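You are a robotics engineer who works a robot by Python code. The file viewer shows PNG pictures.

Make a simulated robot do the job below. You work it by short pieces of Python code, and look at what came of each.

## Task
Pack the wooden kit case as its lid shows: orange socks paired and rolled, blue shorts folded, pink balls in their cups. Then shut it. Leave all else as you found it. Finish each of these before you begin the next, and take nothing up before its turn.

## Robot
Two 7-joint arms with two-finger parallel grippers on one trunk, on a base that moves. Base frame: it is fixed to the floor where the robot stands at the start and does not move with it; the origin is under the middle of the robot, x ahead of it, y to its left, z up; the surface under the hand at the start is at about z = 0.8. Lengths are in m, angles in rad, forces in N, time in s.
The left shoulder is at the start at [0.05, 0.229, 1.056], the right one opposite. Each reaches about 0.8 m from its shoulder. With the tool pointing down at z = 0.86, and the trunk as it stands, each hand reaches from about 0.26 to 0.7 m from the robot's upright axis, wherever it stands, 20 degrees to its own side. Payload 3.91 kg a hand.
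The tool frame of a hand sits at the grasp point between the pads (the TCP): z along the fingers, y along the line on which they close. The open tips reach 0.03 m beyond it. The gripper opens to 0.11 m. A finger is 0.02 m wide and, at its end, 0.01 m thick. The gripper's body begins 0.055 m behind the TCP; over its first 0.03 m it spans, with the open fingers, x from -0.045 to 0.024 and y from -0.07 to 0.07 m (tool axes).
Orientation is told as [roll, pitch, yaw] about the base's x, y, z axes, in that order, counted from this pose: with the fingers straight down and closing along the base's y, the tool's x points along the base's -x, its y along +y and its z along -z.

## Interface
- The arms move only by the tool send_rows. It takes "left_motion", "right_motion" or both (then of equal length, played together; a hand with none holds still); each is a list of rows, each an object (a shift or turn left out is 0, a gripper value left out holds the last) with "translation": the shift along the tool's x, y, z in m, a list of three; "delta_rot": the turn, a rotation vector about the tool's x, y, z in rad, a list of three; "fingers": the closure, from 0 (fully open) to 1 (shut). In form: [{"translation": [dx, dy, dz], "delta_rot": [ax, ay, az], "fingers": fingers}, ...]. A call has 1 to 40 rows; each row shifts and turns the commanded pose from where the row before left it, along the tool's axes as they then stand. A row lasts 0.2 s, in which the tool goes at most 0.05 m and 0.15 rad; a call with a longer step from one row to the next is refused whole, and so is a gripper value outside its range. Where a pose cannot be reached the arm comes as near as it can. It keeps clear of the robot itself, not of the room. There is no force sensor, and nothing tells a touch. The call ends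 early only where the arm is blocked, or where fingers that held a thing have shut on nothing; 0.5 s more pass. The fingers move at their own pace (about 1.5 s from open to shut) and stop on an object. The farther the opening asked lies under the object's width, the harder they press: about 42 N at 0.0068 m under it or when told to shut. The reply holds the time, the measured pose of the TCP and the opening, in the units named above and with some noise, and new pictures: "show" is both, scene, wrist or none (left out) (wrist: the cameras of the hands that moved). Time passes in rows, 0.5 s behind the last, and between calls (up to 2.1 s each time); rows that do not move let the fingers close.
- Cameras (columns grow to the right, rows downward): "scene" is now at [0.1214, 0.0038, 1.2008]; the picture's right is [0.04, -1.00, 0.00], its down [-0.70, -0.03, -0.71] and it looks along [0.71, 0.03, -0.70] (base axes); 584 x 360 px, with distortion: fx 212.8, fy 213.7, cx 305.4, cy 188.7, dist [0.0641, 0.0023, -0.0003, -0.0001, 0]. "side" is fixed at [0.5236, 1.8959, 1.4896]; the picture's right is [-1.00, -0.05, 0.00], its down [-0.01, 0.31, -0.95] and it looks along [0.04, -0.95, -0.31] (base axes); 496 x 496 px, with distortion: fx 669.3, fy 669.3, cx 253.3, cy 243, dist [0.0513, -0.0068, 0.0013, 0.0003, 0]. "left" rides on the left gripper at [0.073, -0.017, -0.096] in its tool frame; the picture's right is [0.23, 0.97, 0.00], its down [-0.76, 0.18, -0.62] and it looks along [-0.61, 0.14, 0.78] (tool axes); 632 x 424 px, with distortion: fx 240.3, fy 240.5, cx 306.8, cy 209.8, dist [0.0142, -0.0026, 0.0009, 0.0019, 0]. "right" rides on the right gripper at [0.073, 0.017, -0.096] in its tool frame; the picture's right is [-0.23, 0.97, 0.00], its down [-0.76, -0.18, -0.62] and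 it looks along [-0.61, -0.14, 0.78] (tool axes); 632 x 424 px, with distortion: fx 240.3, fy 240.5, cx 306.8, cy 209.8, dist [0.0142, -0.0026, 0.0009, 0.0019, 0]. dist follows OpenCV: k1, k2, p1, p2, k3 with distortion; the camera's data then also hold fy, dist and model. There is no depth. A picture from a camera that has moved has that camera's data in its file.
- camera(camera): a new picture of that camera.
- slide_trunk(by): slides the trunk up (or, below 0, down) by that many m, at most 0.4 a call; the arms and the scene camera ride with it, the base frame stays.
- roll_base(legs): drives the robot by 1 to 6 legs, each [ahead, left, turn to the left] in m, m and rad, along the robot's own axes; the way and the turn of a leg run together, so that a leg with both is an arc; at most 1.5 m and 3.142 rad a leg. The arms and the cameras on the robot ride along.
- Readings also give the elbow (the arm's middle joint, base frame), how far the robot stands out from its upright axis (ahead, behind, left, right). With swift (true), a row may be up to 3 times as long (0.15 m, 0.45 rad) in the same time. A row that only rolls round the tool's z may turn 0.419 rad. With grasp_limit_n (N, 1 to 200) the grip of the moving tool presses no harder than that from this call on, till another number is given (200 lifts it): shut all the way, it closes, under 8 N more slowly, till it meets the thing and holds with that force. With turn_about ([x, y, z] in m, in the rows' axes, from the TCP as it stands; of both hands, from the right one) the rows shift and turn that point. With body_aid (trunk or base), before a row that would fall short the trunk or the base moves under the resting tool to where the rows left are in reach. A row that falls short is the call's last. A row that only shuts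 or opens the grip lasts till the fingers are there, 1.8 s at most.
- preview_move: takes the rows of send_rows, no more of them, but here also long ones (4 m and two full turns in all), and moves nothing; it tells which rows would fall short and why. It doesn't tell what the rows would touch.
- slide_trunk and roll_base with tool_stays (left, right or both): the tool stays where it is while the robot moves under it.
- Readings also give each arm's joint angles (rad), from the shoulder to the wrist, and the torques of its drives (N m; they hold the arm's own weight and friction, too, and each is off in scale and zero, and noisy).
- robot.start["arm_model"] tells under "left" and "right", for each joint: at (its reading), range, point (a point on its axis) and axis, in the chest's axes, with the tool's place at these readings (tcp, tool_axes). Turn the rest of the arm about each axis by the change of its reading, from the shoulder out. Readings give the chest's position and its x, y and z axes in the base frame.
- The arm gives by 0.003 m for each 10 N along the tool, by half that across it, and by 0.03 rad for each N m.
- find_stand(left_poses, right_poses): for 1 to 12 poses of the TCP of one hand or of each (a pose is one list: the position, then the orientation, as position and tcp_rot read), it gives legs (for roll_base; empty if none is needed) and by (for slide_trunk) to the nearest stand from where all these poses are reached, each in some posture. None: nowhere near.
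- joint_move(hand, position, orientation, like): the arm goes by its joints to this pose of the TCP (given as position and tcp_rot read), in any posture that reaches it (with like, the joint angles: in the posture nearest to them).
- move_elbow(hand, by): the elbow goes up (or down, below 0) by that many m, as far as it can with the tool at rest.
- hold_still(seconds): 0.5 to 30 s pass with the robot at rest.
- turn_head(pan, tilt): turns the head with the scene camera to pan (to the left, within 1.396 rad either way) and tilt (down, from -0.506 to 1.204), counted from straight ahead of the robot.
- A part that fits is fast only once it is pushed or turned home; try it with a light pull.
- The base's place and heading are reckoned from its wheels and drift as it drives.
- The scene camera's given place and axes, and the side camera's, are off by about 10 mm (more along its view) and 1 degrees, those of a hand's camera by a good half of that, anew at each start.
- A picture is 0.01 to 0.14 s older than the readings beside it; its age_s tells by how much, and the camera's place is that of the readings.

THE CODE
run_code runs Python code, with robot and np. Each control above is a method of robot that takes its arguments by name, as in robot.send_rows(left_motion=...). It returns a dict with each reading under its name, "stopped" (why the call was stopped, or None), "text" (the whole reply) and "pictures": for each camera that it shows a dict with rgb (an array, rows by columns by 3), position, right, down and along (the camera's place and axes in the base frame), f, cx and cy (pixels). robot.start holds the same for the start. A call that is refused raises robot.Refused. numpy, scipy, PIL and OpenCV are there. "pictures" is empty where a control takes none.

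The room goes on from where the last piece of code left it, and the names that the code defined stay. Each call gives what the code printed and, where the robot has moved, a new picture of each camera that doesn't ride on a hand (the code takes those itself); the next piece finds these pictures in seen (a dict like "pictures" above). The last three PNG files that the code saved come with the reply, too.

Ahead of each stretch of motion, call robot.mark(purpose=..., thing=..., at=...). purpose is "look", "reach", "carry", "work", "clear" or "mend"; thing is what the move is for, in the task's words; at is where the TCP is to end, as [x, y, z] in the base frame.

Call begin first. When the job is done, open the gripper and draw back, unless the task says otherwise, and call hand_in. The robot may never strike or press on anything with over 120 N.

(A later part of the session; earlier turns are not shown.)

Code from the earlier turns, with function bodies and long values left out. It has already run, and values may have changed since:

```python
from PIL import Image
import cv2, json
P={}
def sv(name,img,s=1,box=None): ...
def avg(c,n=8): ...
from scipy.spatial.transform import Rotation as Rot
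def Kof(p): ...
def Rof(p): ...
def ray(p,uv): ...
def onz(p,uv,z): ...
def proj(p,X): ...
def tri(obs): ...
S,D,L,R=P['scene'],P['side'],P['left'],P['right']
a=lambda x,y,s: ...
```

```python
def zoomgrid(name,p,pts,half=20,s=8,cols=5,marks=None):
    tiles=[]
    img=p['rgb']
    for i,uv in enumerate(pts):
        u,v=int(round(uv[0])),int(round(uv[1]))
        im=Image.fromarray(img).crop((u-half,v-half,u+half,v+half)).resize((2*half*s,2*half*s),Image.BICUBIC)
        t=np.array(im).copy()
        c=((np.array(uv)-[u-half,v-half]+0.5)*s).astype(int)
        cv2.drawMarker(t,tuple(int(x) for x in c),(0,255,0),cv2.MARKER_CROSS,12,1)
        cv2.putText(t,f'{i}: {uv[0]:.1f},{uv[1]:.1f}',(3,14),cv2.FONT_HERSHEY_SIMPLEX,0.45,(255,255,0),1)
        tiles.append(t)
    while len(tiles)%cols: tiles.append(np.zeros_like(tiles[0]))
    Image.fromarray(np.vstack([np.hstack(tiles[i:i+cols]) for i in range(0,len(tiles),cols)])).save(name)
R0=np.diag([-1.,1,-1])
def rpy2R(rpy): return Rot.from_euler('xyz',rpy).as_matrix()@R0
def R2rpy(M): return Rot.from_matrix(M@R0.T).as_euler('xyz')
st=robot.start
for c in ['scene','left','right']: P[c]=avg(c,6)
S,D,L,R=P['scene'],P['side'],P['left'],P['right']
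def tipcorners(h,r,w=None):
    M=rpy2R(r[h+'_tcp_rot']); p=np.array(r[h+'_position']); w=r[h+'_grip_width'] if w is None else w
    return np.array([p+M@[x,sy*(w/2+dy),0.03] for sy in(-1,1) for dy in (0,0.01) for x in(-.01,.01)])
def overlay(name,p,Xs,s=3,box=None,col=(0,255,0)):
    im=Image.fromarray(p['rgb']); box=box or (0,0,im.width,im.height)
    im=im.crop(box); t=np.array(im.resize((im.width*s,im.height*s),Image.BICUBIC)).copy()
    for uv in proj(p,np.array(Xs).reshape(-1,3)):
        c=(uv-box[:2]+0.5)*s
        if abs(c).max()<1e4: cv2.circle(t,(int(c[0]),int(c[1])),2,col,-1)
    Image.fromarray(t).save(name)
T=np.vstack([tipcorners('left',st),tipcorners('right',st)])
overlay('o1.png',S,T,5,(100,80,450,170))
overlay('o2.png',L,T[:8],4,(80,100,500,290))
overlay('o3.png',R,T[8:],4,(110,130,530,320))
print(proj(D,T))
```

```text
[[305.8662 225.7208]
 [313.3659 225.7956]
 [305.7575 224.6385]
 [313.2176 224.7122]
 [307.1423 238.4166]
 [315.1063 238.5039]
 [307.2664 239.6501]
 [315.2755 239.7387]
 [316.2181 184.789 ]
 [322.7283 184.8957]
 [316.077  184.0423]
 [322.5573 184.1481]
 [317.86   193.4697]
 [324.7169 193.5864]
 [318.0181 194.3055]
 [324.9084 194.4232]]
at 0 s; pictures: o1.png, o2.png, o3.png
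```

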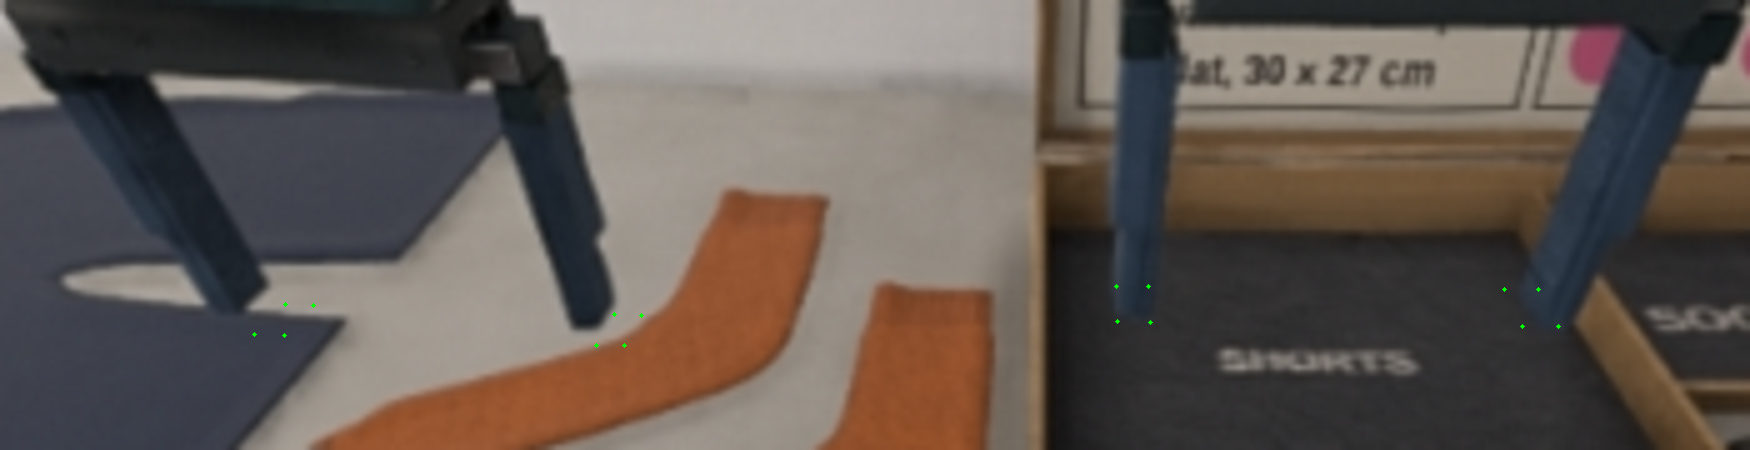

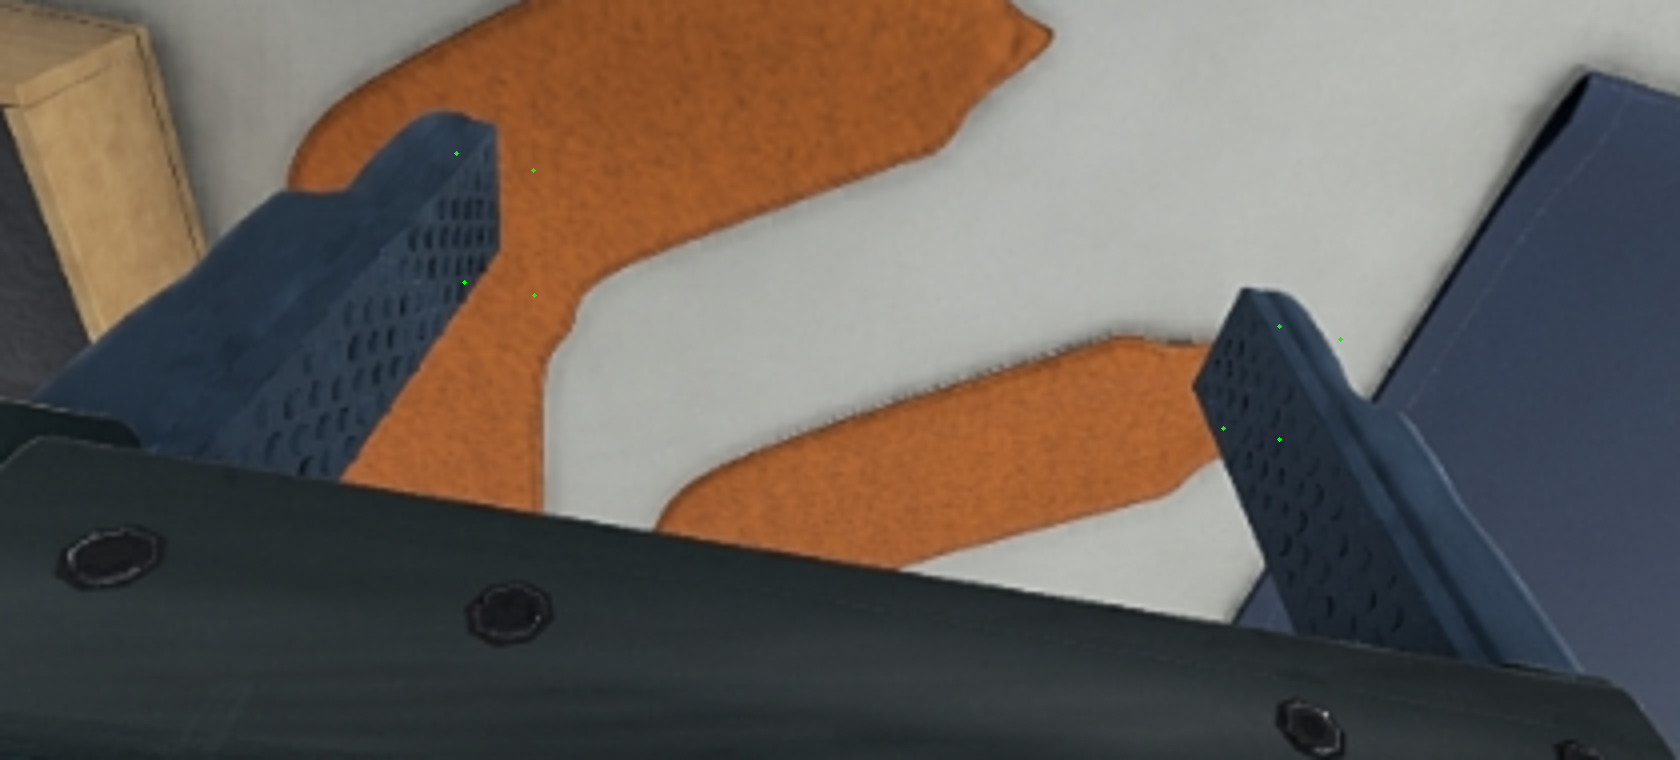

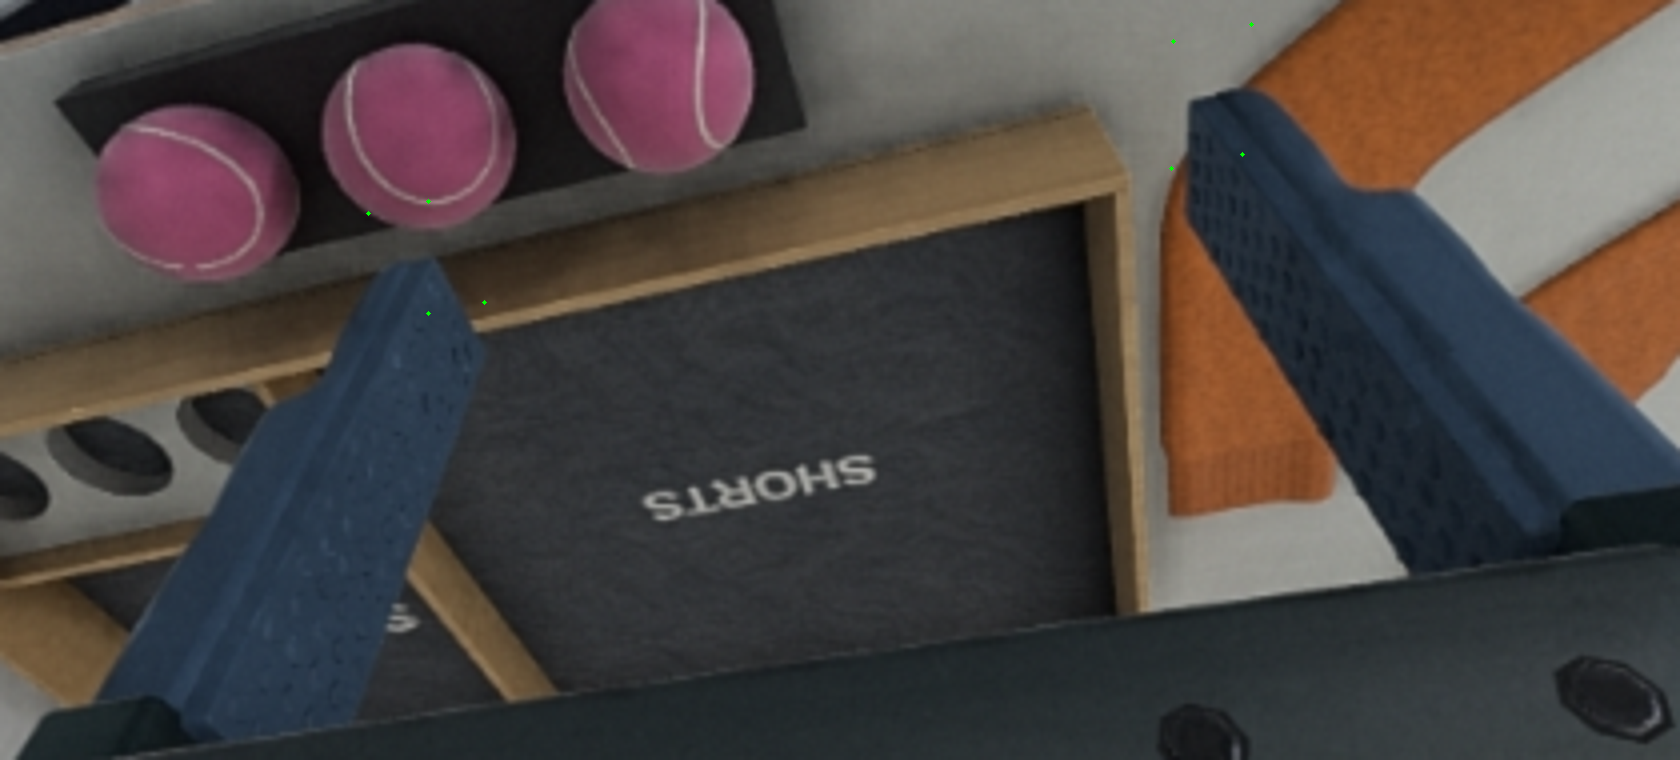

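```python
from scipy.optimize import least_squares
b=lambda x,y,s,o:np.array([x,y])/s-0.5+np.array(o)
feat={
 'toeA1':dict(S=a(590,655,3),D=b(1293,1213,6,(100,100)),L=a(667,140,2),R=a(1198,64,2)),
 'toeA2':dict(S=a(577,616,3),D=b(1213,1233,6,(100,100)),L=b(1053,36,4,(80,100)),R=a(1214,124,2)),
 'cuffAR':dict(S=a(894,415,3),D=b(549,1040,6,(100,100)),R=b(1171,516,4,(110,130))),
 'cuffAL':dict(S=b(880,285,5,(100,80)),D=b(535,1092,6,(100,100)),R=b(1331,498,4,(110,130))),
 'cuffBR':dict(S=b(828,199,5,(100,80)),D=b(238,1138,6,(100,100))),
 'cuffBL':dict(S=b(727,191,5,(100,80)),D=b(211,1196,6,(100,100))),
 'toeB1':dict(S=a(493,535,3),D=b(1000,1335,6,(100,100))),
 'toeB2':dict(S=a(486,508,3),D=b(908,1361,6,(100,100))),
 'hemN':dict(S=a(325,637,3),D=a(948,995,3),L=b(1588,72,4,(80,100))),
 'hemNi':dict(S=b(345,320,5,(100,80)),D=a(593,998,3)),
 'hemFi':dict(S=b(400,259,5,(100,80)),D=a(502,998,3)),
 'FLt':dict(S=b(68,1062,6,(295,0)),D=b(1070,912,6,(100,100)),R=b(1131,177,4,(110,130)),L=b(-0+0,0,1,(0,0))),
 'FLb':dict(S=b(68,1146,6,(295,0)),D=b(1070,1015,6,(100,100)),R=b(1091,108,4,(110,130)),L=b(145,28,4,(80,100))),
 'FRt':dict(S=b(1592,1070,6,(295,0)),D=b(1045,625,6,(100,100)),R=a(99,500,2)),
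 'BLt':dict(S=b(76,668,6,(295,0)),D=b(386,912,6,(100,100))),
 'BRt':dict(S=b(1080,670,6,(295,0)),D=b(510,625,6,(100,100))),
 'ball1':dict(S=b(457,1216,6,(295,0)),D=b(1185,860,6,(100,100)),R=b(659,76,4,(110,130))),
 'ball2':dict(S=b(699,1220,6,(295,0)),R=b(419,136,4,(110,130))),
 'ball3':dict(S=b(947,1224,6,(295,0)),R=b(198,193,4,(110,130))),
 'trayNLb':dict(S=b(346,1353,6,(295,0)),D=b(1264,953,6,(100,100)),R=a(594,209,2)),
}
del feat['FLt']['L']
flat=['toeA1','toeA2','cuffAR','cuffAL','cuffBR','cuffBL','toeB1','toeB2','hemNi','hemFi']
tipobs=[('L','left',(.01,-.055,.03),b(495,127,4,(80,100))),('L','left',(-.01,-.055,.03),b(499,250,4,(80,100))),
('L','left',(.01,.055,.03),b(1245,289,4,(80,100))),('L','left',(-.01,.055,.03),b(1193,386,4,(80,100))),
('R','right',(.01,-.055,.03),b(437,258,4,(110,130))),('R','right',(-.01,-.055,.03),b(486,355,4,(110,130))),
('R','right',(.01,.055,.03),b(1190,102,4,(110,130))),('R','right',(-.01,.055,.03),b(1187,222,4,(110,130))),
('S','left',(.01,.055,.03),b(245,313,5,(100,80))),('S','left',(-.01,.055,.03),b(267,287,5,(100,80))),('S','left',(.01,-.055,.03),b(574,328,5,(100,80))),
('S','right',(.01,.055,.03),b(212,860,6,(295,0))),('S','right',(.01,-.055,.03),b(678,875,6,(295,0))),
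('D','left',(.01,.063,.03),b(1252,846,6,(100,100))),('D','left',(-.01,.063,.03),b(1210,846,6,(100,100))),('D','right',(.01,.063,.03),b(1313,582,6,(100,100)))]
cams=dict(S=S,D=D,L=L,R=R); cn=list(cams)
def corr(p,d):
    q=dict(p); M=Rof(p); q['position']=np.array(p['position'])+M@d[:3]
    M2=M@Rot.from_rotvec(d[3:]).as_matrix(); q['right'],q['down'],q['along']=M2.T; return q
fn=list(feat)
X0=np.array([tri([(cams[c],uv) for c,uv in feat[k].items()])[0] for k in fn])
def unpack(x):
    dc={c:x[6*i:6*i+6] for i,c in enumerate(cn)}; dh={'left':x[24:27],'right':x[27:30]}
    return dc,dh,x[30],x[31:].reshape(-1,3)
def res(x,verb=False):
    dc,dh,zt,X=unpack(x); r=[]
    C={c:corr(cams[c],dc[c]) for c in cn}
    C['L']['position']=C['L']['position']+dh['left']; C['R']['position']=C['R']['position']+dh['right']
    for c in cn:
        s=1 if c in 'SD' else .6
        r+=list(dc[c][:3]/(s*np.array([.006,.006,.01])))+list(dc[c][3:]/(s*.012))
    for h in dh: r+=list(dh[h]/.0025)
    for k,Xk in zip(fn,X):
        for c,uv in feat[k].items():
            e=proj(C[c],Xk)-uv; r+=list(e/0.6)
            if verb: print(k,c,e.round(1),end='; ')
        if verb: print(Xk)
        if k in flat: r.append((Xk[2]-zt-0.003)/0.002)
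        if k in('FLb','trayNLb'): r.append((Xk[2]-zt)/0.002)
    r.append((X[fn.index('FLt'),2]-X[fn.index('FRt'),2])/.001);r.append((X[fn.index('BLt'),2]-X[fn.index('BRt'),2])/.001);r.append((X[fn.index('BLt'),2]-X[fn.index('FLt'),2])/.001)
    r.append((X[fn.index('ball1'),2]-X[fn.index('ball2'),2])/.001);r.append((X[fn.index('ball1'),2]-X[fn.index('ball3'),2])/.001)
    for c,h,pt,uv in tipobs:
        Xt=np.array(st[h+'_position'])+dh[h]+rpy2R(st[h+'_tcp_rot'])@pt
        e=proj(C[c],Xt)-uv; r+=list(e/0.8)
        if verb: print('tip',c,h,e.round(1))
    return np.array(r)
x0=np.r_[np.zeros(30),0.8,X0.ravel()]
sol=least_squares(res,x0,loss='soft_l1',x_scale=0.01)
res(sol.x,True); dc,dh,zt,X=unpack(sol.x); print(dc,dh,zt)
cov=np.linalg.inv(sol.jac.T@sol.jac); print(np.sqrt(np.diag(cov))[:31])
```

```text
toeA1 S [-0.2  0.1]; toeA1 D [-0.2 -0.1]; toeA1 L [-0.3  0.2]; toeA1 R [ 0.1 -0.2]; [0.4195 0.2566 0.8005]
toeA2 S [-0.1  0.4]; toeA2 D [-0.2 -0.1]; toeA2 L [ 0.  -0.3]; toeA2 R [0.1 0.4]; [0.4555 0.2807 0.8009]
cuffAR S [ 0.4 -0. ]; cuffAR D [0.2 0. ]; cuffAR R [0.3 0.3]; [0.772  0.0495 0.7998]
cuffAL S [-0.4  0.1]; cuffAL D [-0.2 -0. ]; cuffAL R [-0.2 -0.2]; [0.7702 0.1279 0.8031]
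cuffBR S [ 0.  -0.6]; cuffBR D [0.1 0.1]; [0.899  0.184  0.8004]
cuffBL S [ 0.1 -0. ]; cuffBL D [0.  0.3]; [0.8962 0.2598 0.8026]
toeB1 S [-0.1  0.1]; toeB1 D [-0.1 -0.1]; [0.5455 0.3896 0.801 ]
toeB2 S [-0.1 -0. ]; toeB2 D [-0.  -0.2]; [0.5821 0.4143 0.8004]
hemN S [ 0.3 -0. ]; hemN D [0.1 0. ]; hemN L [0.2 0. ]; [0.4273 0.4451 0.8038]
hemNi S [ 0.1 -0.4]; hemNi D [0.2 0.2]; [0.7067 0.4552 0.8012]
hemFi S [-0.1  0.2]; hemFi D [-0.1 -0.2]; [0.7795 0.4545 0.8008]
FLt S [ 0.1 -1.8]; FLt D [0.2 0.3]; FLt R [-0.  -0.1]; [0.5168 0.0146 0.8564]
FLb S [-0.1 -0.1]; FLb D [-0.2  0.1]; FLb R [-0.4 -0.2]; FLb L [0.1 0. ]; [0.5174 0.0143 0.8028]
FRt S [ 0.1 -0.2]; FRt D [-0. -0.]; FRt R [ 0.1 -0.1]; [ 0.5336 -0.5536  0.8564]
BLt S [-0.   0.2]; BLt D [-0.1 -0.1]; [0.8555 0.0221 0.8565]
BRt S [-0.   0.3]; BRt D [-0.1 -0.2]; [ 0.87   -0.545   0.8566]
ball1 S [ 0.1 -0.2]; ball1 D [0.6 0.2]; ball1 R [0.1 0.1]; [ 0.4546 -0.1332  0.8365]
ball2 S [0.  0.1]; ball2 R [0. 0.]; [ 0.4567 -0.2211  0.8366]
ball3 S [-0.   0.1]; ball3 R [-0.   0.1]; [ 0.4596 -0.3088  0.8366]
trayNLb S [-0.   0.3]; trayNLb D [-0.2  0. ]; trayNLb R [-0.  0.]; [ 0.4165 -0.0934  0.7993]
tip L left [ 0.2 -1. ]
tip L left [0.  0.9]
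tip L left [ 0.2 -0.5]
tip L left [-0.4  1.3]
tip R right [-0.5 -0.2]
tip R right [0.9 0.4]
tip R right [-0.  -0.5]
tip R right [-0.2  0.3]
tip S left [-0.5  0.5]
tip S left [ 1.6 -0.5]
tip S left [-0.3  0.2]
tip S right [0.3 0.4]
tip S right [-0.6 -0.5]
tip D left [0.6 0.1]
tip D left [-0.4  0.1]
tip D right [ 0.2 -0.4]
{'S': array([-0.0028,  0.0009,  0.0116,  0.0021,  0.0141, -0.0077]), 'D': array([ 0.0007, -0.0001,  0.0019,  0.0028,  0.009 ,  0.0042]), 'L': array([ 0.002 ,  0.0056, -0.    , -0.0037,  0.019 ,  0.0011]), 'R': array([-0.0037, -0.0067,  0.0016,  0.0123,  0.0132,  0.0042])} {'left': array([0.0005, 0.0004, 0.0015]), 'right': array([-0.0006, -0.0008, -0.0009])} 0.7983378389407599
[0.0027 0.0024 0.0025 0.004  0.005  0.0025 0.0049 0.0043 0.0092 0.0023 0.0027 0.0038 0.001  0.001  0.0007 0.0062 0.0059 0.0035 0.0008 0.0008 0.0007 0.005
 0.0044 0.0027 0.0019 0.0019 0.0021 0.002  0.002  0.0021 0.0027]
at 0 s; pictures: none, as the robot has not moved
```

```python
CAL={'scene':dc['S'].copy(),'side':dc['D'].copy(),'left':dc['L'].copy(),'right':dc['R'].copy()}
ZT=0.7985
FE=dict(zip(fn,X))
def cam(c,n=4):
    return corr(avg(c,n),CAL[c])
def ortho(p,xr,yr,z=0.802,res=0.001,grid=0.05,name=None,pts=None):
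    xs=np.arange(xr[1],xr[0],-res); ys=np.arange(yr[1],yr[0],-res)
    G=np.stack(list(np.meshgrid(xs,ys,indexing='ij'))+[np.full((len(xs),len(ys)),z)],-1)
    Xc=(G.reshape(-1,3)-p['position'])@Rof(p)
    ok=Xc[:,2]>0.01; x=Xc[:,0]/np.maximum(Xc[:,2],.01); y=Xc[:,1]/np.maximum(Xc[:,2],.01)
    k1,k2,p1,p2,k3=p['dist']; r2=x*x+y*y; ok&=r2<4
    f=1+k1*r2+k2*r2*r2
    u=p['f']*(x*f+2*p1*x*y+p2*(r2+2*x*x))+p['cx']; v=p['fy']*(y*f+p1*(r2+2*y*y)+2*p2*x*y)+p['cy']
    u[~ok]=-10
    im=cv2.remap(p['rgb'],u.reshape(G.shape[:2]).astype(np.float32),v.reshape(G.shape[:2]).astype(np.float32),cv2.INTER_CUBIC)
    if grid:
        im=np.clip(im.astype(float)*1.25,0,255).astype(np.uint8); o=im.copy()
        for gx in np.arange(np.ceil(xr[0]/grid)*grid,xr[1],grid):
            r=int(round((xr[1]-gx)/res)); cv2.line(o,(0,r),(im.shape[1],r),(0,255,255),1)
        for gy in np.arange(np.ceil(yr[0]/grid)*grid,yr[1],grid):
            c=int(round((yr[1]-gy)/res)); cv2.line(o,(c,0),(c,im.shape[0]),(0,255,255),1)
        im=cv2.addWeighted(im,.75,o,.25,0)
        for gx in np.arange(np.ceil(xr[0]/grid)*grid,xr[1],grid):
            cv2.putText(im,f'{gx:.2f}',(2,int((xr[1]-gx)/res)-2),cv2.FONT_HERSHEY_SIMPLEX,0.4,(255,255,0),1)
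        for gy in np.arange(np.ceil(yr[0]/grid)*grid,yr[1],grid):
            cv2.putText(im,f'{gy:.2f}',(int((yr[1]-gy)/res)+2,12),cv2.FONT_HERSHEY_SIMPLEX,0.4,(255,255,0),1)
    if pts is not None:
        for q in pts: cv2.circle(im,(int(round((yr[1]-q[1])/res)),int(round((xr[1]-q[0])/res))),3,(0,255,0),-1)
    if name: Image.fromarray(im).save(name)
    return im
Sc,Dc,Lc,Rc=[corr(P[c],CAL[c]) for c in ['scene','side','left','right']]
ortho(Dc,(0.3,1.2),(-0.65,1.1),name='oD.png');ortho(Sc,(0.3,1.2),(-0.65,1.1),name='oS.png')
def ony(p,uv,y):
    d=ray(p,uv)[0]; return p['position']+d*(y-p['position'][1])/d[1]
for nm,uv,y in [('kneeL',a(1132,1220,3),0.12),('kneeR',a(1100,1080,3),-0.12),('chest',a(1200,560,3),0),('pelvis',a(1358,840,3),0),('head',a(1197,295,3),0.05),('thigh',a(1370,1005,3),0.1),('tablecorner',a(1108,1433,3),1.02),('under',a(1108,1465,3),1.02),('apron',a(1063,1468,3),1.0)]:
    print(nm,ony(Dc,uv,y))
print(onz(Dc,a(1108,1433,3),ZT))
```

```text
kneeL [0.2174 0.12   0.4089]
kneeR [ 0.22  -0.12   0.437]
chest [0.1706 0.     1.0533]
pelvis [-0.0028 -0.      0.7698]
head [0.199  0.05   1.3063]
thigh [-0.001  0.1    0.638]
tablecorner [0.3784 1.02   0.8346]
under [0.3775 1.02   0.8156]
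apron [0.3974 1.     0.7975]
[0.3704 0.9718 0.7985]
at 0 s; pictures: oD.png, oS.png
```

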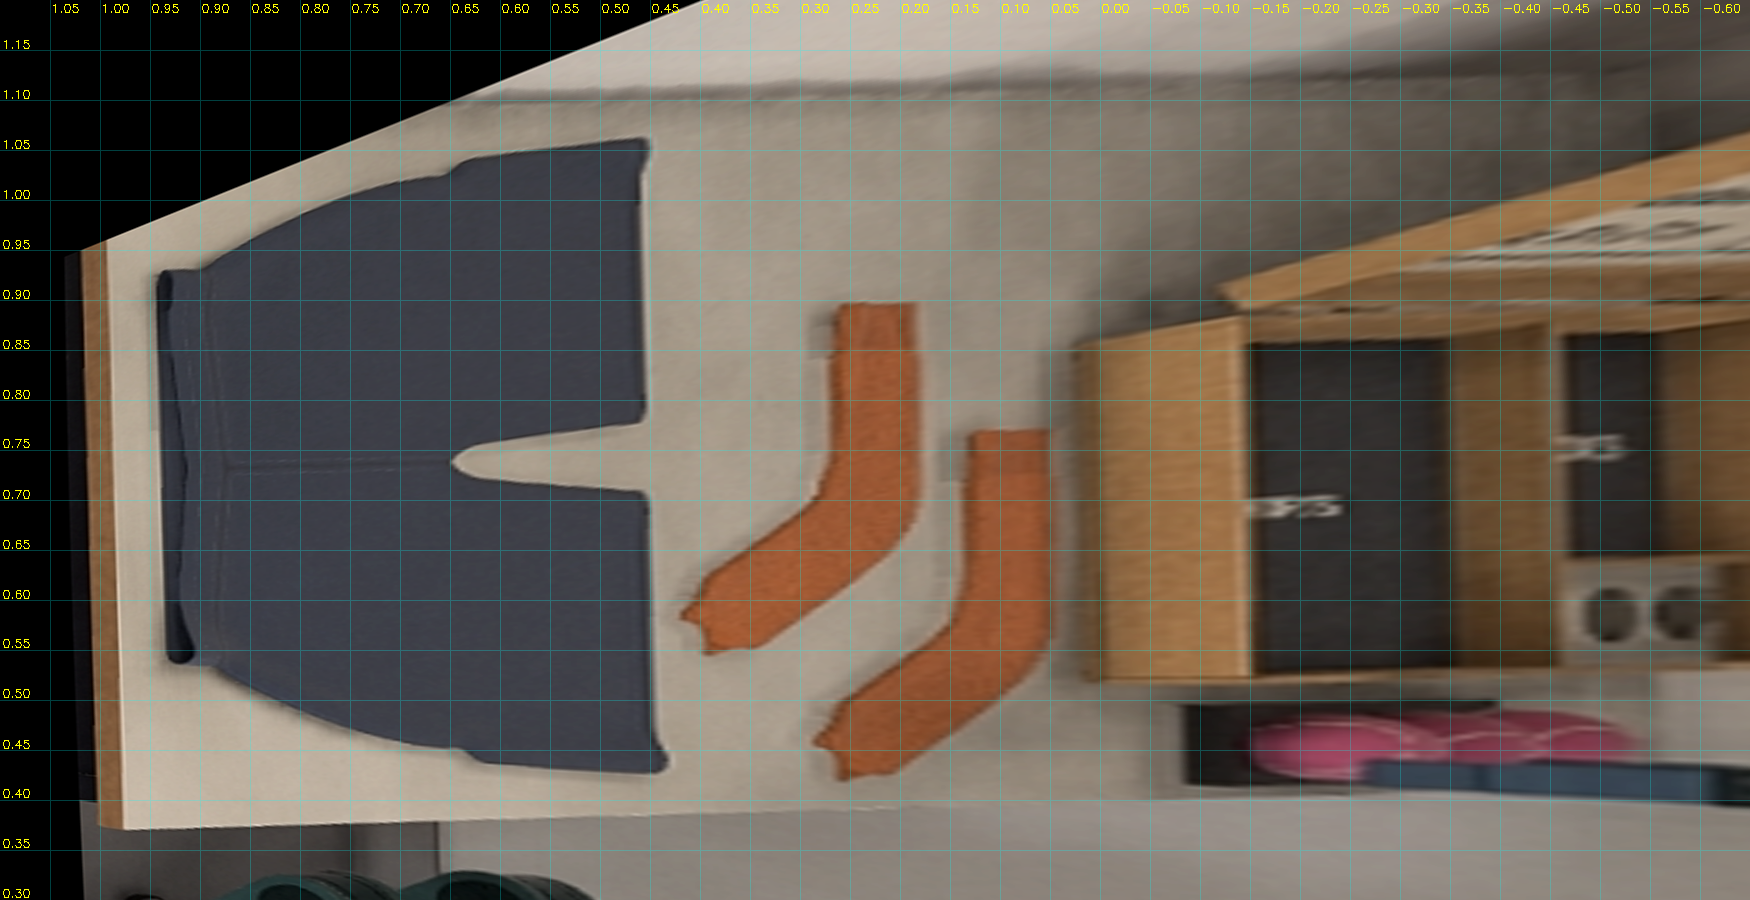

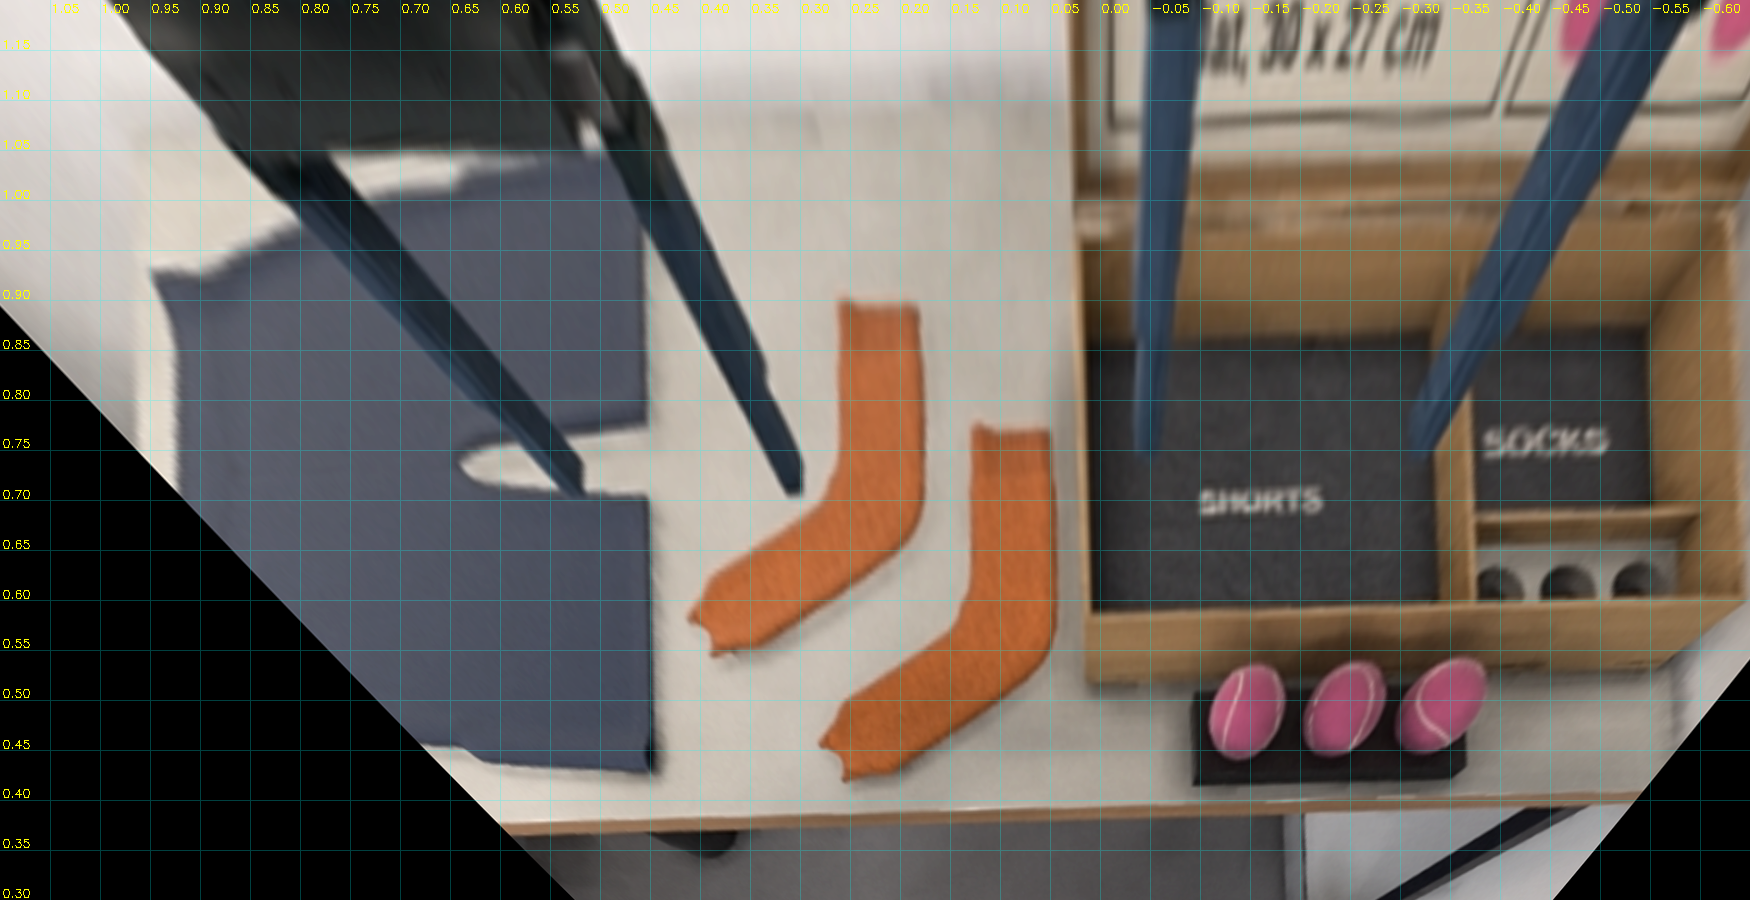

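```python
for nm,uv in [('legL',a(305,980,3)),('legR',a(1265,985,3)),('dark',a(325,745,3)),('dark l',a(250,712,3)),('dark r',a(395,712,3)),('wall',a(1365,1075,3)),('wall2',a(1195,718,3)),('base front',a(960,1000,3))]:
    print(nm,onz(Sc,uv,0.0))
AM=st['arm_model']
def fk(h,q,full=False):
    m=AM[h]; Rm=np.eye(3); t=np.zeros(3); pts=[]; axs=[]
    for i in range(7):
        p=np.array(m['point'][i]); ax=np.array(m['axis'][i]); ax=ax/np.linalg.norm(ax)
        pts.append(Rm@p+t); axs.append(Rm@ax)
        Ri=Rot.from_rotvec(ax*(q[i]-m['at'][i])).as_matrix()
        t=t+Rm@(p-Ri@p); Rm=Rm@Ri
    P_=Rm@np.array(m['tcp'])+t; M=Rm@np.array(m['tool_axes']).T
    return (P_,M,np.array(pts),np.array(axs)) if full else (P_,M)
def Rz(a): return Rot.from_euler('z',a).as_matrix()
def ik(h,pos,M,base,cz,q0=None,it=80,reg=0.0):
    Rb=Rz(base[2]); p=Rb.T@(np.array(pos)-[base[0],base[1],cz]); Mt=Rb.T@M
    lo,hi=np.array(AM[h]['range']).T; q=np.array(AM[h]['at'] if q0 is None else q0,float)
    for k in range(it):
        P_,Mc,pts,axs=fk(h,q,True)
        e=np.r_[p-P_,0.2*Rot.from_matrix(Mt@Mc.T).as_rotvec()]
        if np.linalg.norm(e)<2e-4: break
        J=np.vstack([np.cross(axs,P_-pts).T,0.2*axs.T])
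        free=np.ones(7)
        for _ in range(3):
            Jf=J*free; dq=Jf.T@np.linalg.solve(Jf@Jf.T+1e-4*np.eye(6),e)
            bad=((q<=lo+0.021)&(dq<0))|((q>=hi-0.021)&(dq>0))
            if not bad.any(): break
            free[bad]=0
        dq*=min(1,0.3/max(1e-9,abs(dq).max())); q=np.clip(q+dq,lo+0.02,hi-0.02)
    return q,np.linalg.norm(e),Rb@pts[3]+[base[0],base[1],cz]
def ori(yaw,tilt=0,tdir=0):
    # yaw in deg; tool tips swing toward horizontal direction tdir (deg from +x) by tilt deg
    d=np.radians(tdir); ax=np.array([np.sin(d),-np.cos(d),0])
    return Rot.from_rotvec(ax*np.radians(tilt)).as_matrix()@Rz(np.radians(yaw))@R0
print(ori(0,30,0)[:,2])
for base in [(0.2,0.15,0.3),(0.22,0.2,0.0),(0.25,0.2,0.15)]:
  for cz in (1.056,1.15):
    print(base,cz)
    for h,pos,M in [('right',(0.755,0.128,0.83),ori(0,20,0)),('right',(0.88,0.26,0.83),ori(0,20,0)),('right',(0.84,0.2,0.98),ori(0,20,0)),('left',(0.48,0.26,0.83),ori(-40)),('left',(0.52,0.3,0.98),ori(-40)),('left',(0.605,0.39,0.83),ori(-40))]:
        q,e,el=ik(h,pos,M,base,cz); print('  ',h,pos,round(e,3),q.round(2),el.round(2))
```

```text
legL [0.3998 0.9288 0.    ]
legR [ 0.4349 -0.5474  0.    ]
dark [0.7826 1.1732 0.    ]
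dark l [0.8527 1.3608 0.    ]
dark r [0.8578 1.0917 0.    ]
wall [ 0.3376 -0.6471  0.    ]
wall2 [ 0.9111 -0.5771  0.    ]
base front [ 0.3873 -0.0686  0.    ]
[ 0.5    0.    -0.866]
(0.2, 0.15, 0.3) 1.056
   right (0.755, 0.128, 0.83) 0.0 [ 1.34  0.7  -1.42  1.76 -2.08  1.53 -1.8 ] [ 0.6  -0.16  1.  ]
   right (0.88, 0.26, 0.83) 0.0 [ 1.44  0.05 -1.42  0.64 -2.04  1.33 -2.23] [0.61 0.04 1.02]
   right (0.84, 0.2, 0.98) 0.0 [ 1.64  0.34 -1.33  1.14 -1.93  1.67 -2.1 ] [ 0.63 -0.05  1.08]
   left (0.48, 0.26, 0.83) 0.0 [ 1.29  0.35 -1.45  2.15  1.36 -1.73  0.76] [0.43 0.55 0.98]
   left (0.52, 0.3, 0.98) 0.0 [ 1.56  0.39 -1.18  1.98  1.73 -1.93  0.62] [0.43 0.57 1.06]
   left (0.605, 0.39, 0.83) 0.0 [ 1.31  0.55 -1.35  1.73  1.37 -1.68  0.15] [0.39 0.6  0.99]
(0.2, 0.15, 0.3) 1.15
   right (0.755, 0.128, 0.83) 0.0 [ 1.19  0.67 -1.5   1.67 -2.23  1.35 -1.77] [ 0.59 -0.15  1.06]
   right (0.88, 0.26, 0.83) 0.0 [ 1.3  -0.07 -1.44  0.38 -2.07  1.13 -2.31] [0.59 0.07 1.07]
   right (0.84, 0.2, 0.98) 0.0 [ 1.48  0.38 -1.39  1.21 -2.01  1.52 -2.04] [ 0.63 -0.06  1.13]
   left (0.48, 0.26, 0.83) 0.0 [ 1.11  0.37 -1.59  2.06  1.11 -1.6   0.68] [0.41 0.55 1.02]
   left (0.52, 0.3, 0.98) 0.0 [ 1.39  0.43 -1.32  2.05  1.5  -1.8   0.59] [0.42 0.58 1.1 ]
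   left (0.605, 0.39, 0.83) 0.0 [ 1.17  0.53 -1.45  1.65  1.22 -1.51  0.11] [0.38 0.59 1.04]
(0.22, 0.2, 0.0) 1.056
   right (0.755, 0.128, 0.83) 0.0 [ 1.37  0.43 -1.45  1.61 -2.08  1.48 -1.96] [ 0.55 -0.14  1.  ]
   right (0.88, 0.26, 0.83) 0.007 [ 1.48 -0.38 -1.41  0.05 -1.95  1.17 -2.62] [0.55 0.1  1.03]
   right (0.84, 0.2, 0.98) 0.0 [ 1.66  0.02 -1.35  0.93 -1.9   1.58 -2.27] [ 0.58 -0.02  1.09]
   left (0.48, 0.26, 0.83) 0.0 [ 1.27  0.46 -1.45  2.35  1.36 -1.74  1.15] [0.54 0.55 0.97]
   left (0.52, 0.3, 0.98) 0.0 [ 1.56  0.57 -1.12  2.23  1.85 -1.92  1.02] [0.54 0.58 1.06]
   left (0.605, 0.39, 0.83) 0.0 [ 1.23  0.89 -1.3   2.1   1.39 -1.68  0.47] [0.47 0.66 0.99]
(0.22, 0.2, 0.0) 1.15
   right (0.755, 0.128, 0.83) 0.0 [ 1.22  0.4  -1.53  1.52 -2.22  1.31 -1.95] [ 0.55 -0.13  1.05]
   right (0.88, 0.26, 0.83) 0.017 [ 1.31 -0.38 -1.56  0.18 -1.94  1.01 -2.48] [0.54 0.1  1.08]
   right (0.84, 0.2, 0.98) 0.0 [ 1.51  0.06 -1.41  1.   -1.99  1.46 -2.21] [ 0.58 -0.03  1.13]
   left (0.48, 0.26, 0.83) 0.0 [ 1.07  0.49 -1.62  2.25  1.05 -1.63  1.05] [0.52 0.56 1.01]
   left (0.52, 0.3, 0.98) 0.0 [ 1.36  0.62 -1.29  2.31  1.55 -1.8   0.97] [0.53 0.59 1.1 ]
   left (0.605, 0.39, 0.83) 0.0 [ 1.07  0.87 -1.41  2.01  1.18 -1.5   0.43] [0.46 0.65 1.05]
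(0.25, 0.2, 0.15) 1.056
   right (0.755, 0.128, 0.83) 0.0 [ 1.33  0.68 -1.43  1.9  -2.09  1.54 -1.8 ] [ 0.6  -0.16  1.  ]
   right (0.88, 0.26, 0.83) 0.0 [ 1.42  0.1  -1.45  0.97 -2.05  1.39 -2.1 ] [0.64 0.02 1.01]
   right (0.84, 0.2, 0.98) 0.0 [ 1.63  0.34 -1.33  1.34 -1.9   1.69 -2.04] [ 0.64 -0.06  1.08]
   left (0.48, 0.26, 0.83) 0.0 [ 1.28  0.31 -1.5   2.33  1.36 -1.75  1.14] [0.54 0.55 0.97]
   left (0.52, 0.3, 0.98) 0.0 [ 1.58  0.41 -1.15  2.21  1.84 -1.9   1.01] [0.54 0.58 1.07]
   left (0.605, 0.39, 0.83) 0.0 [ 1.25  0.72 -1.33  2.08  1.37 -1.71  0.47] [0.47 0.66 0.98]
(0.25, 0.2, 0.15) 1.15
   right (0.755, 0.128, 0.83) 0.0 [ 1.17  0.65 -1.53  1.8  -2.27  1.37 -1.78] [ 0.6  -0.15  1.05]
   right (0.88, 0.26, 0.83) 0.0 [ 1.28  0.05 -1.51  0.83 -2.13  1.22 -2.12] [0.63 0.03 1.06]
   right (0.84, 0.2, 0.98) 0.0 [ 1.48  0.37 -1.4   1.4  -2.    1.55 -1.99] [ 0.64 -0.07  1.13]
   left (0.48, 0.26, 0.83) 0.0 [ 1.08  0.35 -1.67  2.23  1.04 -1.65  1.03] [0.51 0.56 1.01]
   left (0.52, 0.3, 0.98) 0.0 [ 1.38  0.45 -1.32  2.29  1.55 -1.8   0.97] [0.53 0.59 1.1 ]
   left (0.605, 0.39, 0.83) 0.0 [ 1.1   0.71 -1.45  1.99  1.16 -1.54  0.42] [0.46 0.65 1.04]
at 0 s; pictures: none, as the robot has not moved
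```

```python
robot.mark(purpose="reach",thing="orange socks",at=[0.60,0.29,1.01])
r=robot.roll_base(legs=[[0.15,0.06,0.0]])
print(r['text'])
S1=cam('scene',8); sv('lid.png',S1['rgb'],6,(310,0,584,200))
```

```text
t: 1.7
left_position: [0.5988, 0.2853, 1.0085]
left_tcp_rot: [-0.007, 0.003, -0.002]
left_grip_width: 0.1099
left_joint angles: [1.595, 0.801, -1.141, 1.731, 1.674, -2.004, 0.958]
left_joint torques: [13.15, 0.38, 5.76, -0.46, 0.08, 0.05, 0.03]
left_elbow: [0.4269, 0.4969, 1.0702]
right_position: [0.5586, -0.0185, 1.0507]
right_tcp_rot: [-0.007, -0.005, -0.002]
right_grip_width: 0.1099
right_joint angles: [1.726, 0.408, -1.162, 1.7, -1.358, 2.016, -1.775]
right_joint torques: [7.43, 1.57, 3.9, -1.45, -0.13, 0.2, -0.04]
right_elbow: [0.4838, -0.2781, 1.1089]
trunk travel left (down, up): [-0.276, 0.227]
robot x, y, heading: [0.1474, 0.0592, 0.004]
stands out: [0.5, 0.3, 0.51, 0.41]
chest position: [0.1479, 0.0584, 1.0558]
chest axes: [[1.0, -0.0019, -0.0002], [0.0019, 1.0, -0.0002], [0.0002, 0.0002, 1.0]]
head pan, tilt: [0.042, 0.78]
at 2 s; pictures: scene, side, lid.png
```

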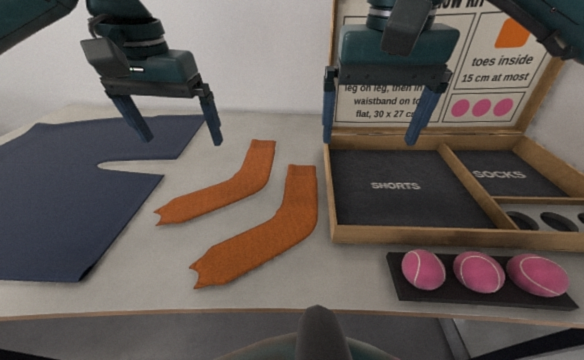

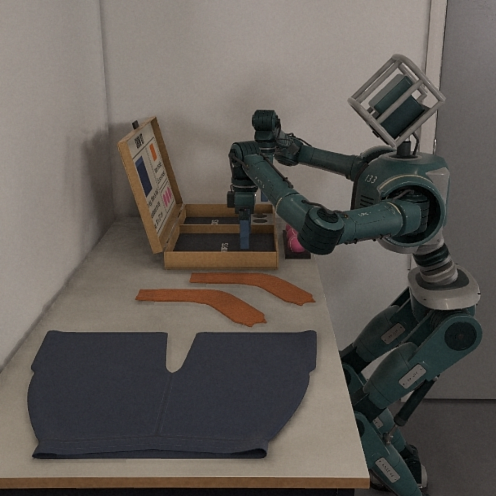

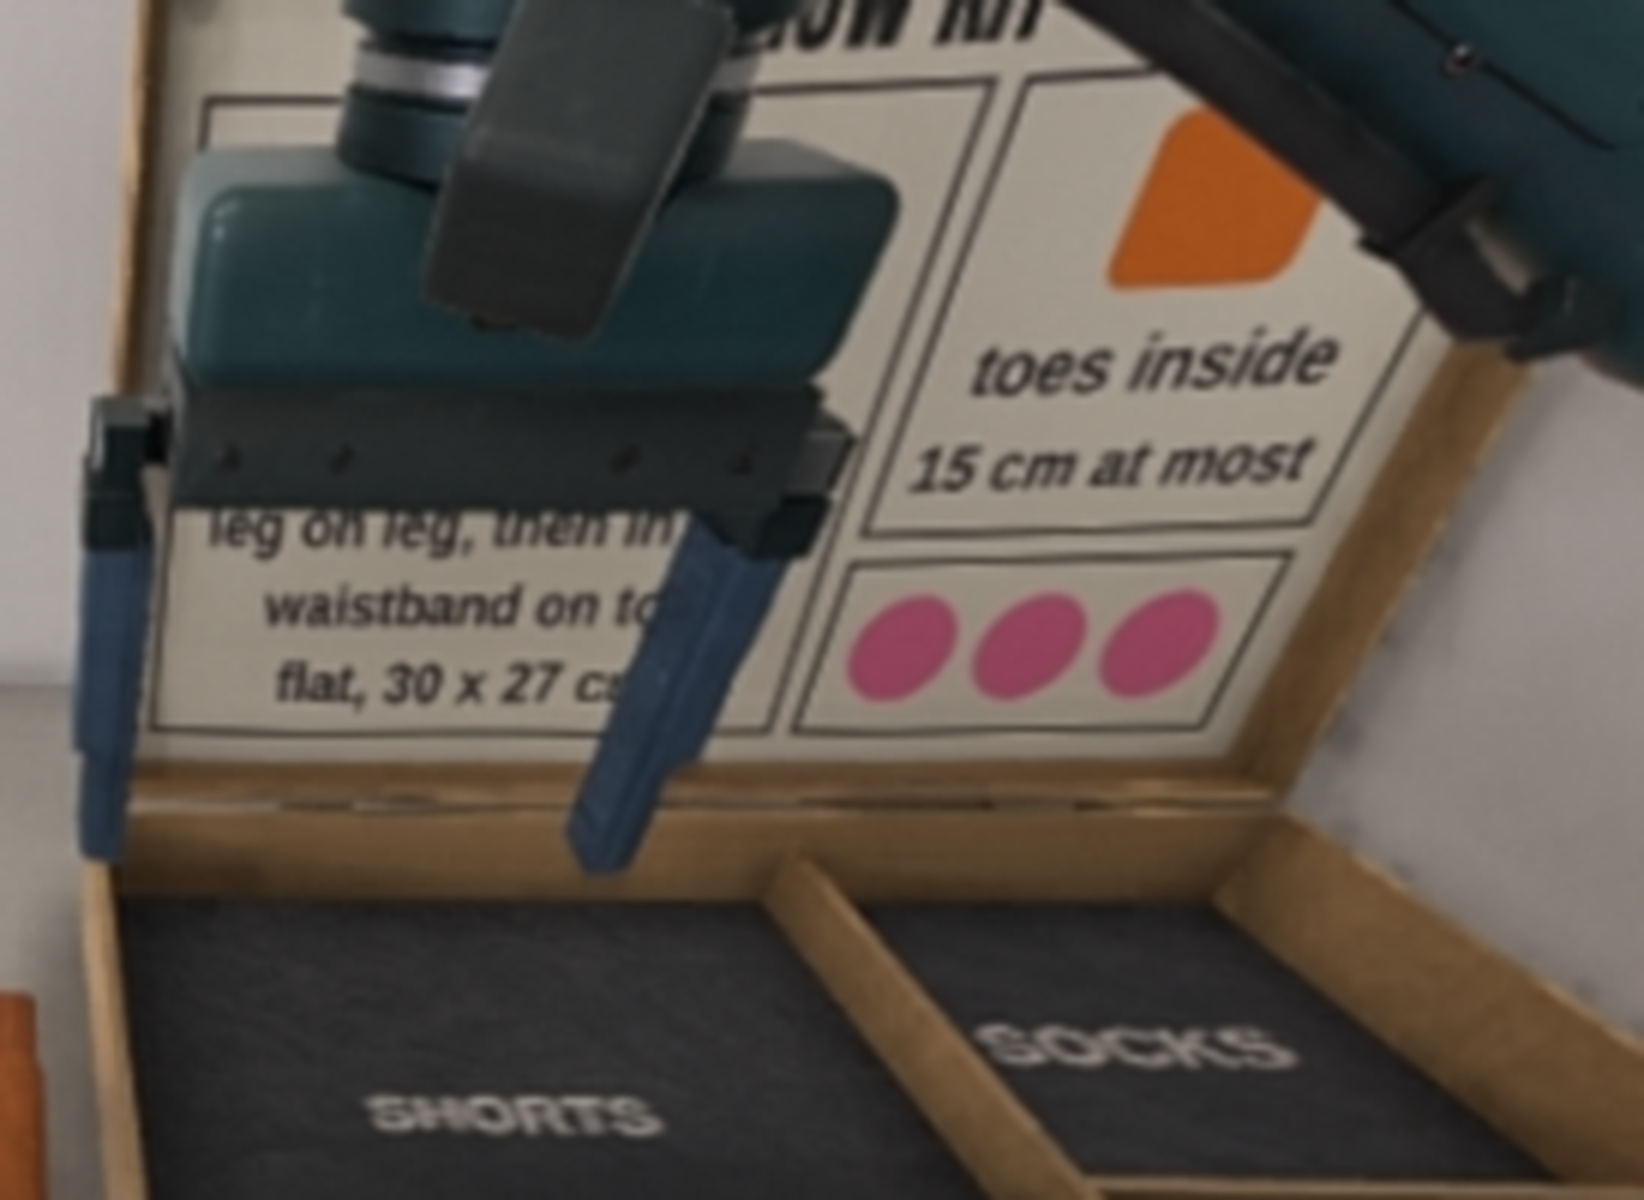

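```python
from scipy.spatial.transform import Slerp
from scipy.interpolate import PchipInterpolator
LAST={'r':r}
cmd={}
def anchor(r,hs=('left','right')):
    for h in hs: cmd[h]=(np.array(r[h+'_position']),rpy2R(r[h+'_tcp_rot']))
def baseof(r):
    c=r['chest position']; ax=np.array(r['chest axes']); return (c[0],c[1],np.arctan2(ax[0][1],ax[0][0]))
def brief(r):
    s=f"t {r['t']} stopped {r['stopped']} base {np.round(r['robot x, y, heading'],3)} chest {np.round(r['chest position'],3)}"
    for h in('left','right'):
        s+=f"\n {h}: {np.round(r[h+'_position'],4)} rpy {np.round(r[h+'_tcp_rot'],3)} w {r[h+'_grip_width']} q {np.round(r[h+'_joint angles'],2)} tq {np.round(r[h+'_joint torques'],1)} el {np.round(r[h+'_elbow'],2)}"
        if h in cmd: s+=f" dev {np.round((np.array(r[h+'_position'])-cmd[h][0])*1000,1)}"
    print(s)
def plan(wps,v=0.04,wr=0.13,smooth=True,ease=True,nmin=1):
    # wps: {hand:[(pos,M,width or None),...]} all of equal length
    hs=list(wps); n=len(wps[hs[0]])
    Ps={h:np.array([cmd[h][0]]+[np.array(w[0],float) for w in wps[h]]) for h in hs}
    Ms={h:Rot.from_matrix([cmd[h][1]]+[w[1] for w in wps[h]]) for h in hs}
    cost=[max(max(np.linalg.norm(Ps[h][i+1]-Ps[h][i])/v,(Ms[h][i+1]*Ms[h][i].inv()).magnitude()/wr,1e-3) for h in hs) for i in range(n)]
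    s=np.r_[0,np.cumsum(cost)]
    N=max(nmin,int(np.ceil(s[-1]))+(2 if ease and s[-1]>1.5 else 0))
    while True:
        wgt=np.ones(N)
        if ease and N>=4: wgt[0]=.45;wgt[-1]=.3;wgt[-2]=.7
        ss=np.clip(np.cumsum(wgt)/wgt.sum()*s[-1],0,s[-1]); out={}; ok=True
        for h in hs:
            pp=PchipInterpolator(s,Ps[h])(ss) if smooth and n>1 else np.array([np.interp(ss,s,Ps[h][:,k]) for k in range(3)]).T
            mm=Slerp(s,Ms[h])(ss).as_matrix(); p0,M0=cmd[h]; rows=[]
            for k in range(N):
                tr=M0.T@(pp[k]-p0); dr=Rot.from_matrix(M0.T@mm[k]).as_rotvec()
                if np.linalg.norm(tr)>0.0495 or np.linalg.norm(dr)>0.149: ok=False
                row={'translation':tr.tolist(),'delta_rot':dr.tolist()}
                seg=min(n-1,max(0,int(np.searchsorted(s,ss[k]-1e-9))-1)); w=wps[h][seg][2] if len(wps[h][seg])>2 else None
                if w is not None: row['fingers']=float(np.clip(1-w/0.11,0,1))
                rows.append(row); p0,M0=pp[k],mm[k]
            out[h+'_motion']=rows
        if ok: return out
        N+=1
def prev(wps,**k):
    rr=robot.preview_move(**plan(wps,**k)); print(rr['text']); return rr
def go(wps,v=0.04,wr=0.13,smooth=True,ease=True,nmin=1,quiet=False,**kw):
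    rows=plan(wps,v,wr,smooth,ease,nmin); N=len(next(iter(rows.values())))
    for i in range(0,N,40):
        r=robot.send_rows(**{k:x[i:i+40] for k,x in rows.items()},**kw)
        if r['stopped']: break
    LAST['r']=r
    if r['stopped']: print(r['text']); anchor(r,list(wps))
    else:
        for h in wps: cmd[h]=(np.array(wps[h][-1][0],float),wps[h][-1][1])
    if not quiet: brief(r)
    return r
def grip(ws,**kw):
    r=robot.send_rows(**{h+'_motion':[{'fingers':float(np.clip(1-w/0.11,0,1))}] for h,w in ws.items()},**kw); LAST['r']=r; brief(r); return r
def legto(x,y,th):
    bx,by,bt=baseof(LAST['r']); d=Rz(-bt)@[x-bx,y-by,0]; dt=th-bt
    d=Rz(-dt/2)@d/np.sinc(dt/2/np.pi); return [float(d[0]),float(d[1]),float(dt)]
def pose(p,M): return [float(x) for x in p]+[float(x) for x in R2rpy(M)]
fs=robot.find_stand(left_poses=[pose((0.485,0.245,0.828),ori(-55)),pose((0.545,0.25,0.99),ori(-55)),pose((0.61,0.38,0.835),ori(-55))],
   right_poses=[pose((0.755,0.12,0.828),ori(0)),pose((0.82,0.125,0.99),ori(0,10,0)),pose((0.882,0.255,0.835),ori(0,15,0))])
print(fs['text'])
print(legto(0.21,0.15,0.33))
```

```text
legs: [[0.075, 0.3, 0.0], [0.0, 0.0, 0.262]]
by: 0.1
[0.07657690771360381, 0.08059772880317946, 0.3318999977136716]
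at 2 s; pictures: scene, side
```

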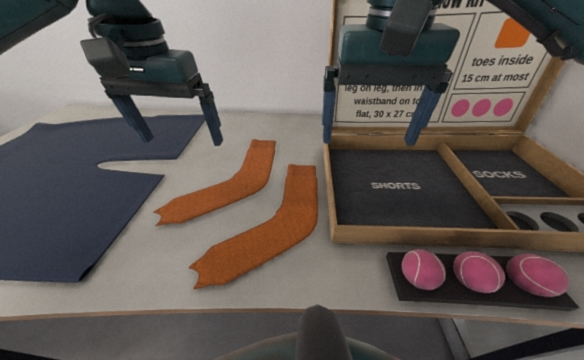

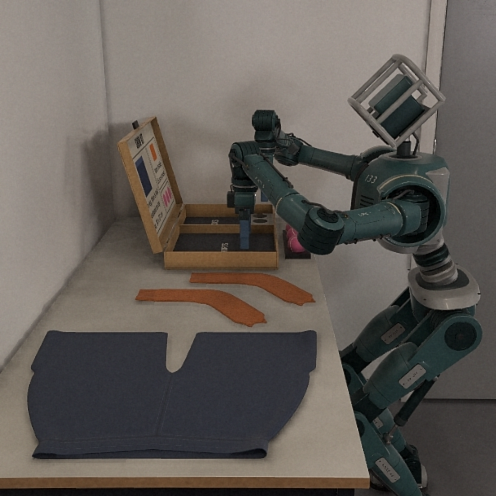

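```python
anchor(LAST['r'])
def equiv(wps,base,dz=0):
    bx,by,bt=baseof(LAST['r']); Rr=Rz(bt-base[2]); out={}
    for h in wps: out[h]=[(Rr@(np.array(w[0])-[base[0],base[1],0])+[bx,by,-dz],Rr@w[1]) for w in wps[h]]
    return out
def longrows(wps):
    out={}
    for h in wps:
        p0,M0=cmd[h]; rows=[]
        for w in wps[h]:
            rows.append({'translation':(M0.T@(np.array(w[0])-p0)).tolist(),'delta_rot':Rot.from_matrix(M0.T@w[1]).as_rotvec().tolist()}); p0,M0=np.array(w[0]),w[1]
        out[h+'_motion']=rows
    return out
def test(wps,base=None,dz=0):
    if base is not None: wps=equiv(wps,base,dz)
    rr=robot.preview_move(**longrows(wps)); print(base,dz,rr['text'].replace('\n',' | ')); return rr
W={'left':[((0.485,0.245,0.88),ori(-45)),((0.485,0.245,0.828),ori(-45)),((0.545,0.25,0.99),ori(-45)),((0.61,0.38,0.835),ori(-45))],
   'right':[((0.755,0.12,0.88),ori(0)),((0.755,0.12,0.828),ori(0)),((0.82,0.125,0.99),ori(0,10,0)),((0.882,0.255,0.835),ori(0,15,0))]}
for base in [(0.21,0.15,0.33),(0.21,0.22,0.3),(0.22,0.3,0.26),(0.2,0.25,0.35)]:
    for dz in (0,0.08): test(W,base,dz)
```

```text
(0.21, 0.15, 0.33) 0 every row is in reach
(0.21, 0.15, 0.33) 0.08 every row is in reach
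(0.21, 0.22, 0.3) 0 every row is in reach
(0.21, 0.22, 0.3) 0.08 every row is in reach
(0.22, 0.3, 0.26) 0 every row is in reach
(0.22, 0.3, 0.26) 0.08 every row is in reach
(0.2, 0.25, 0.35) 0 every row is in reach
(0.2, 0.25, 0.35) 0.08 every row is in reach
at 2 s; pictures: scene, side
```

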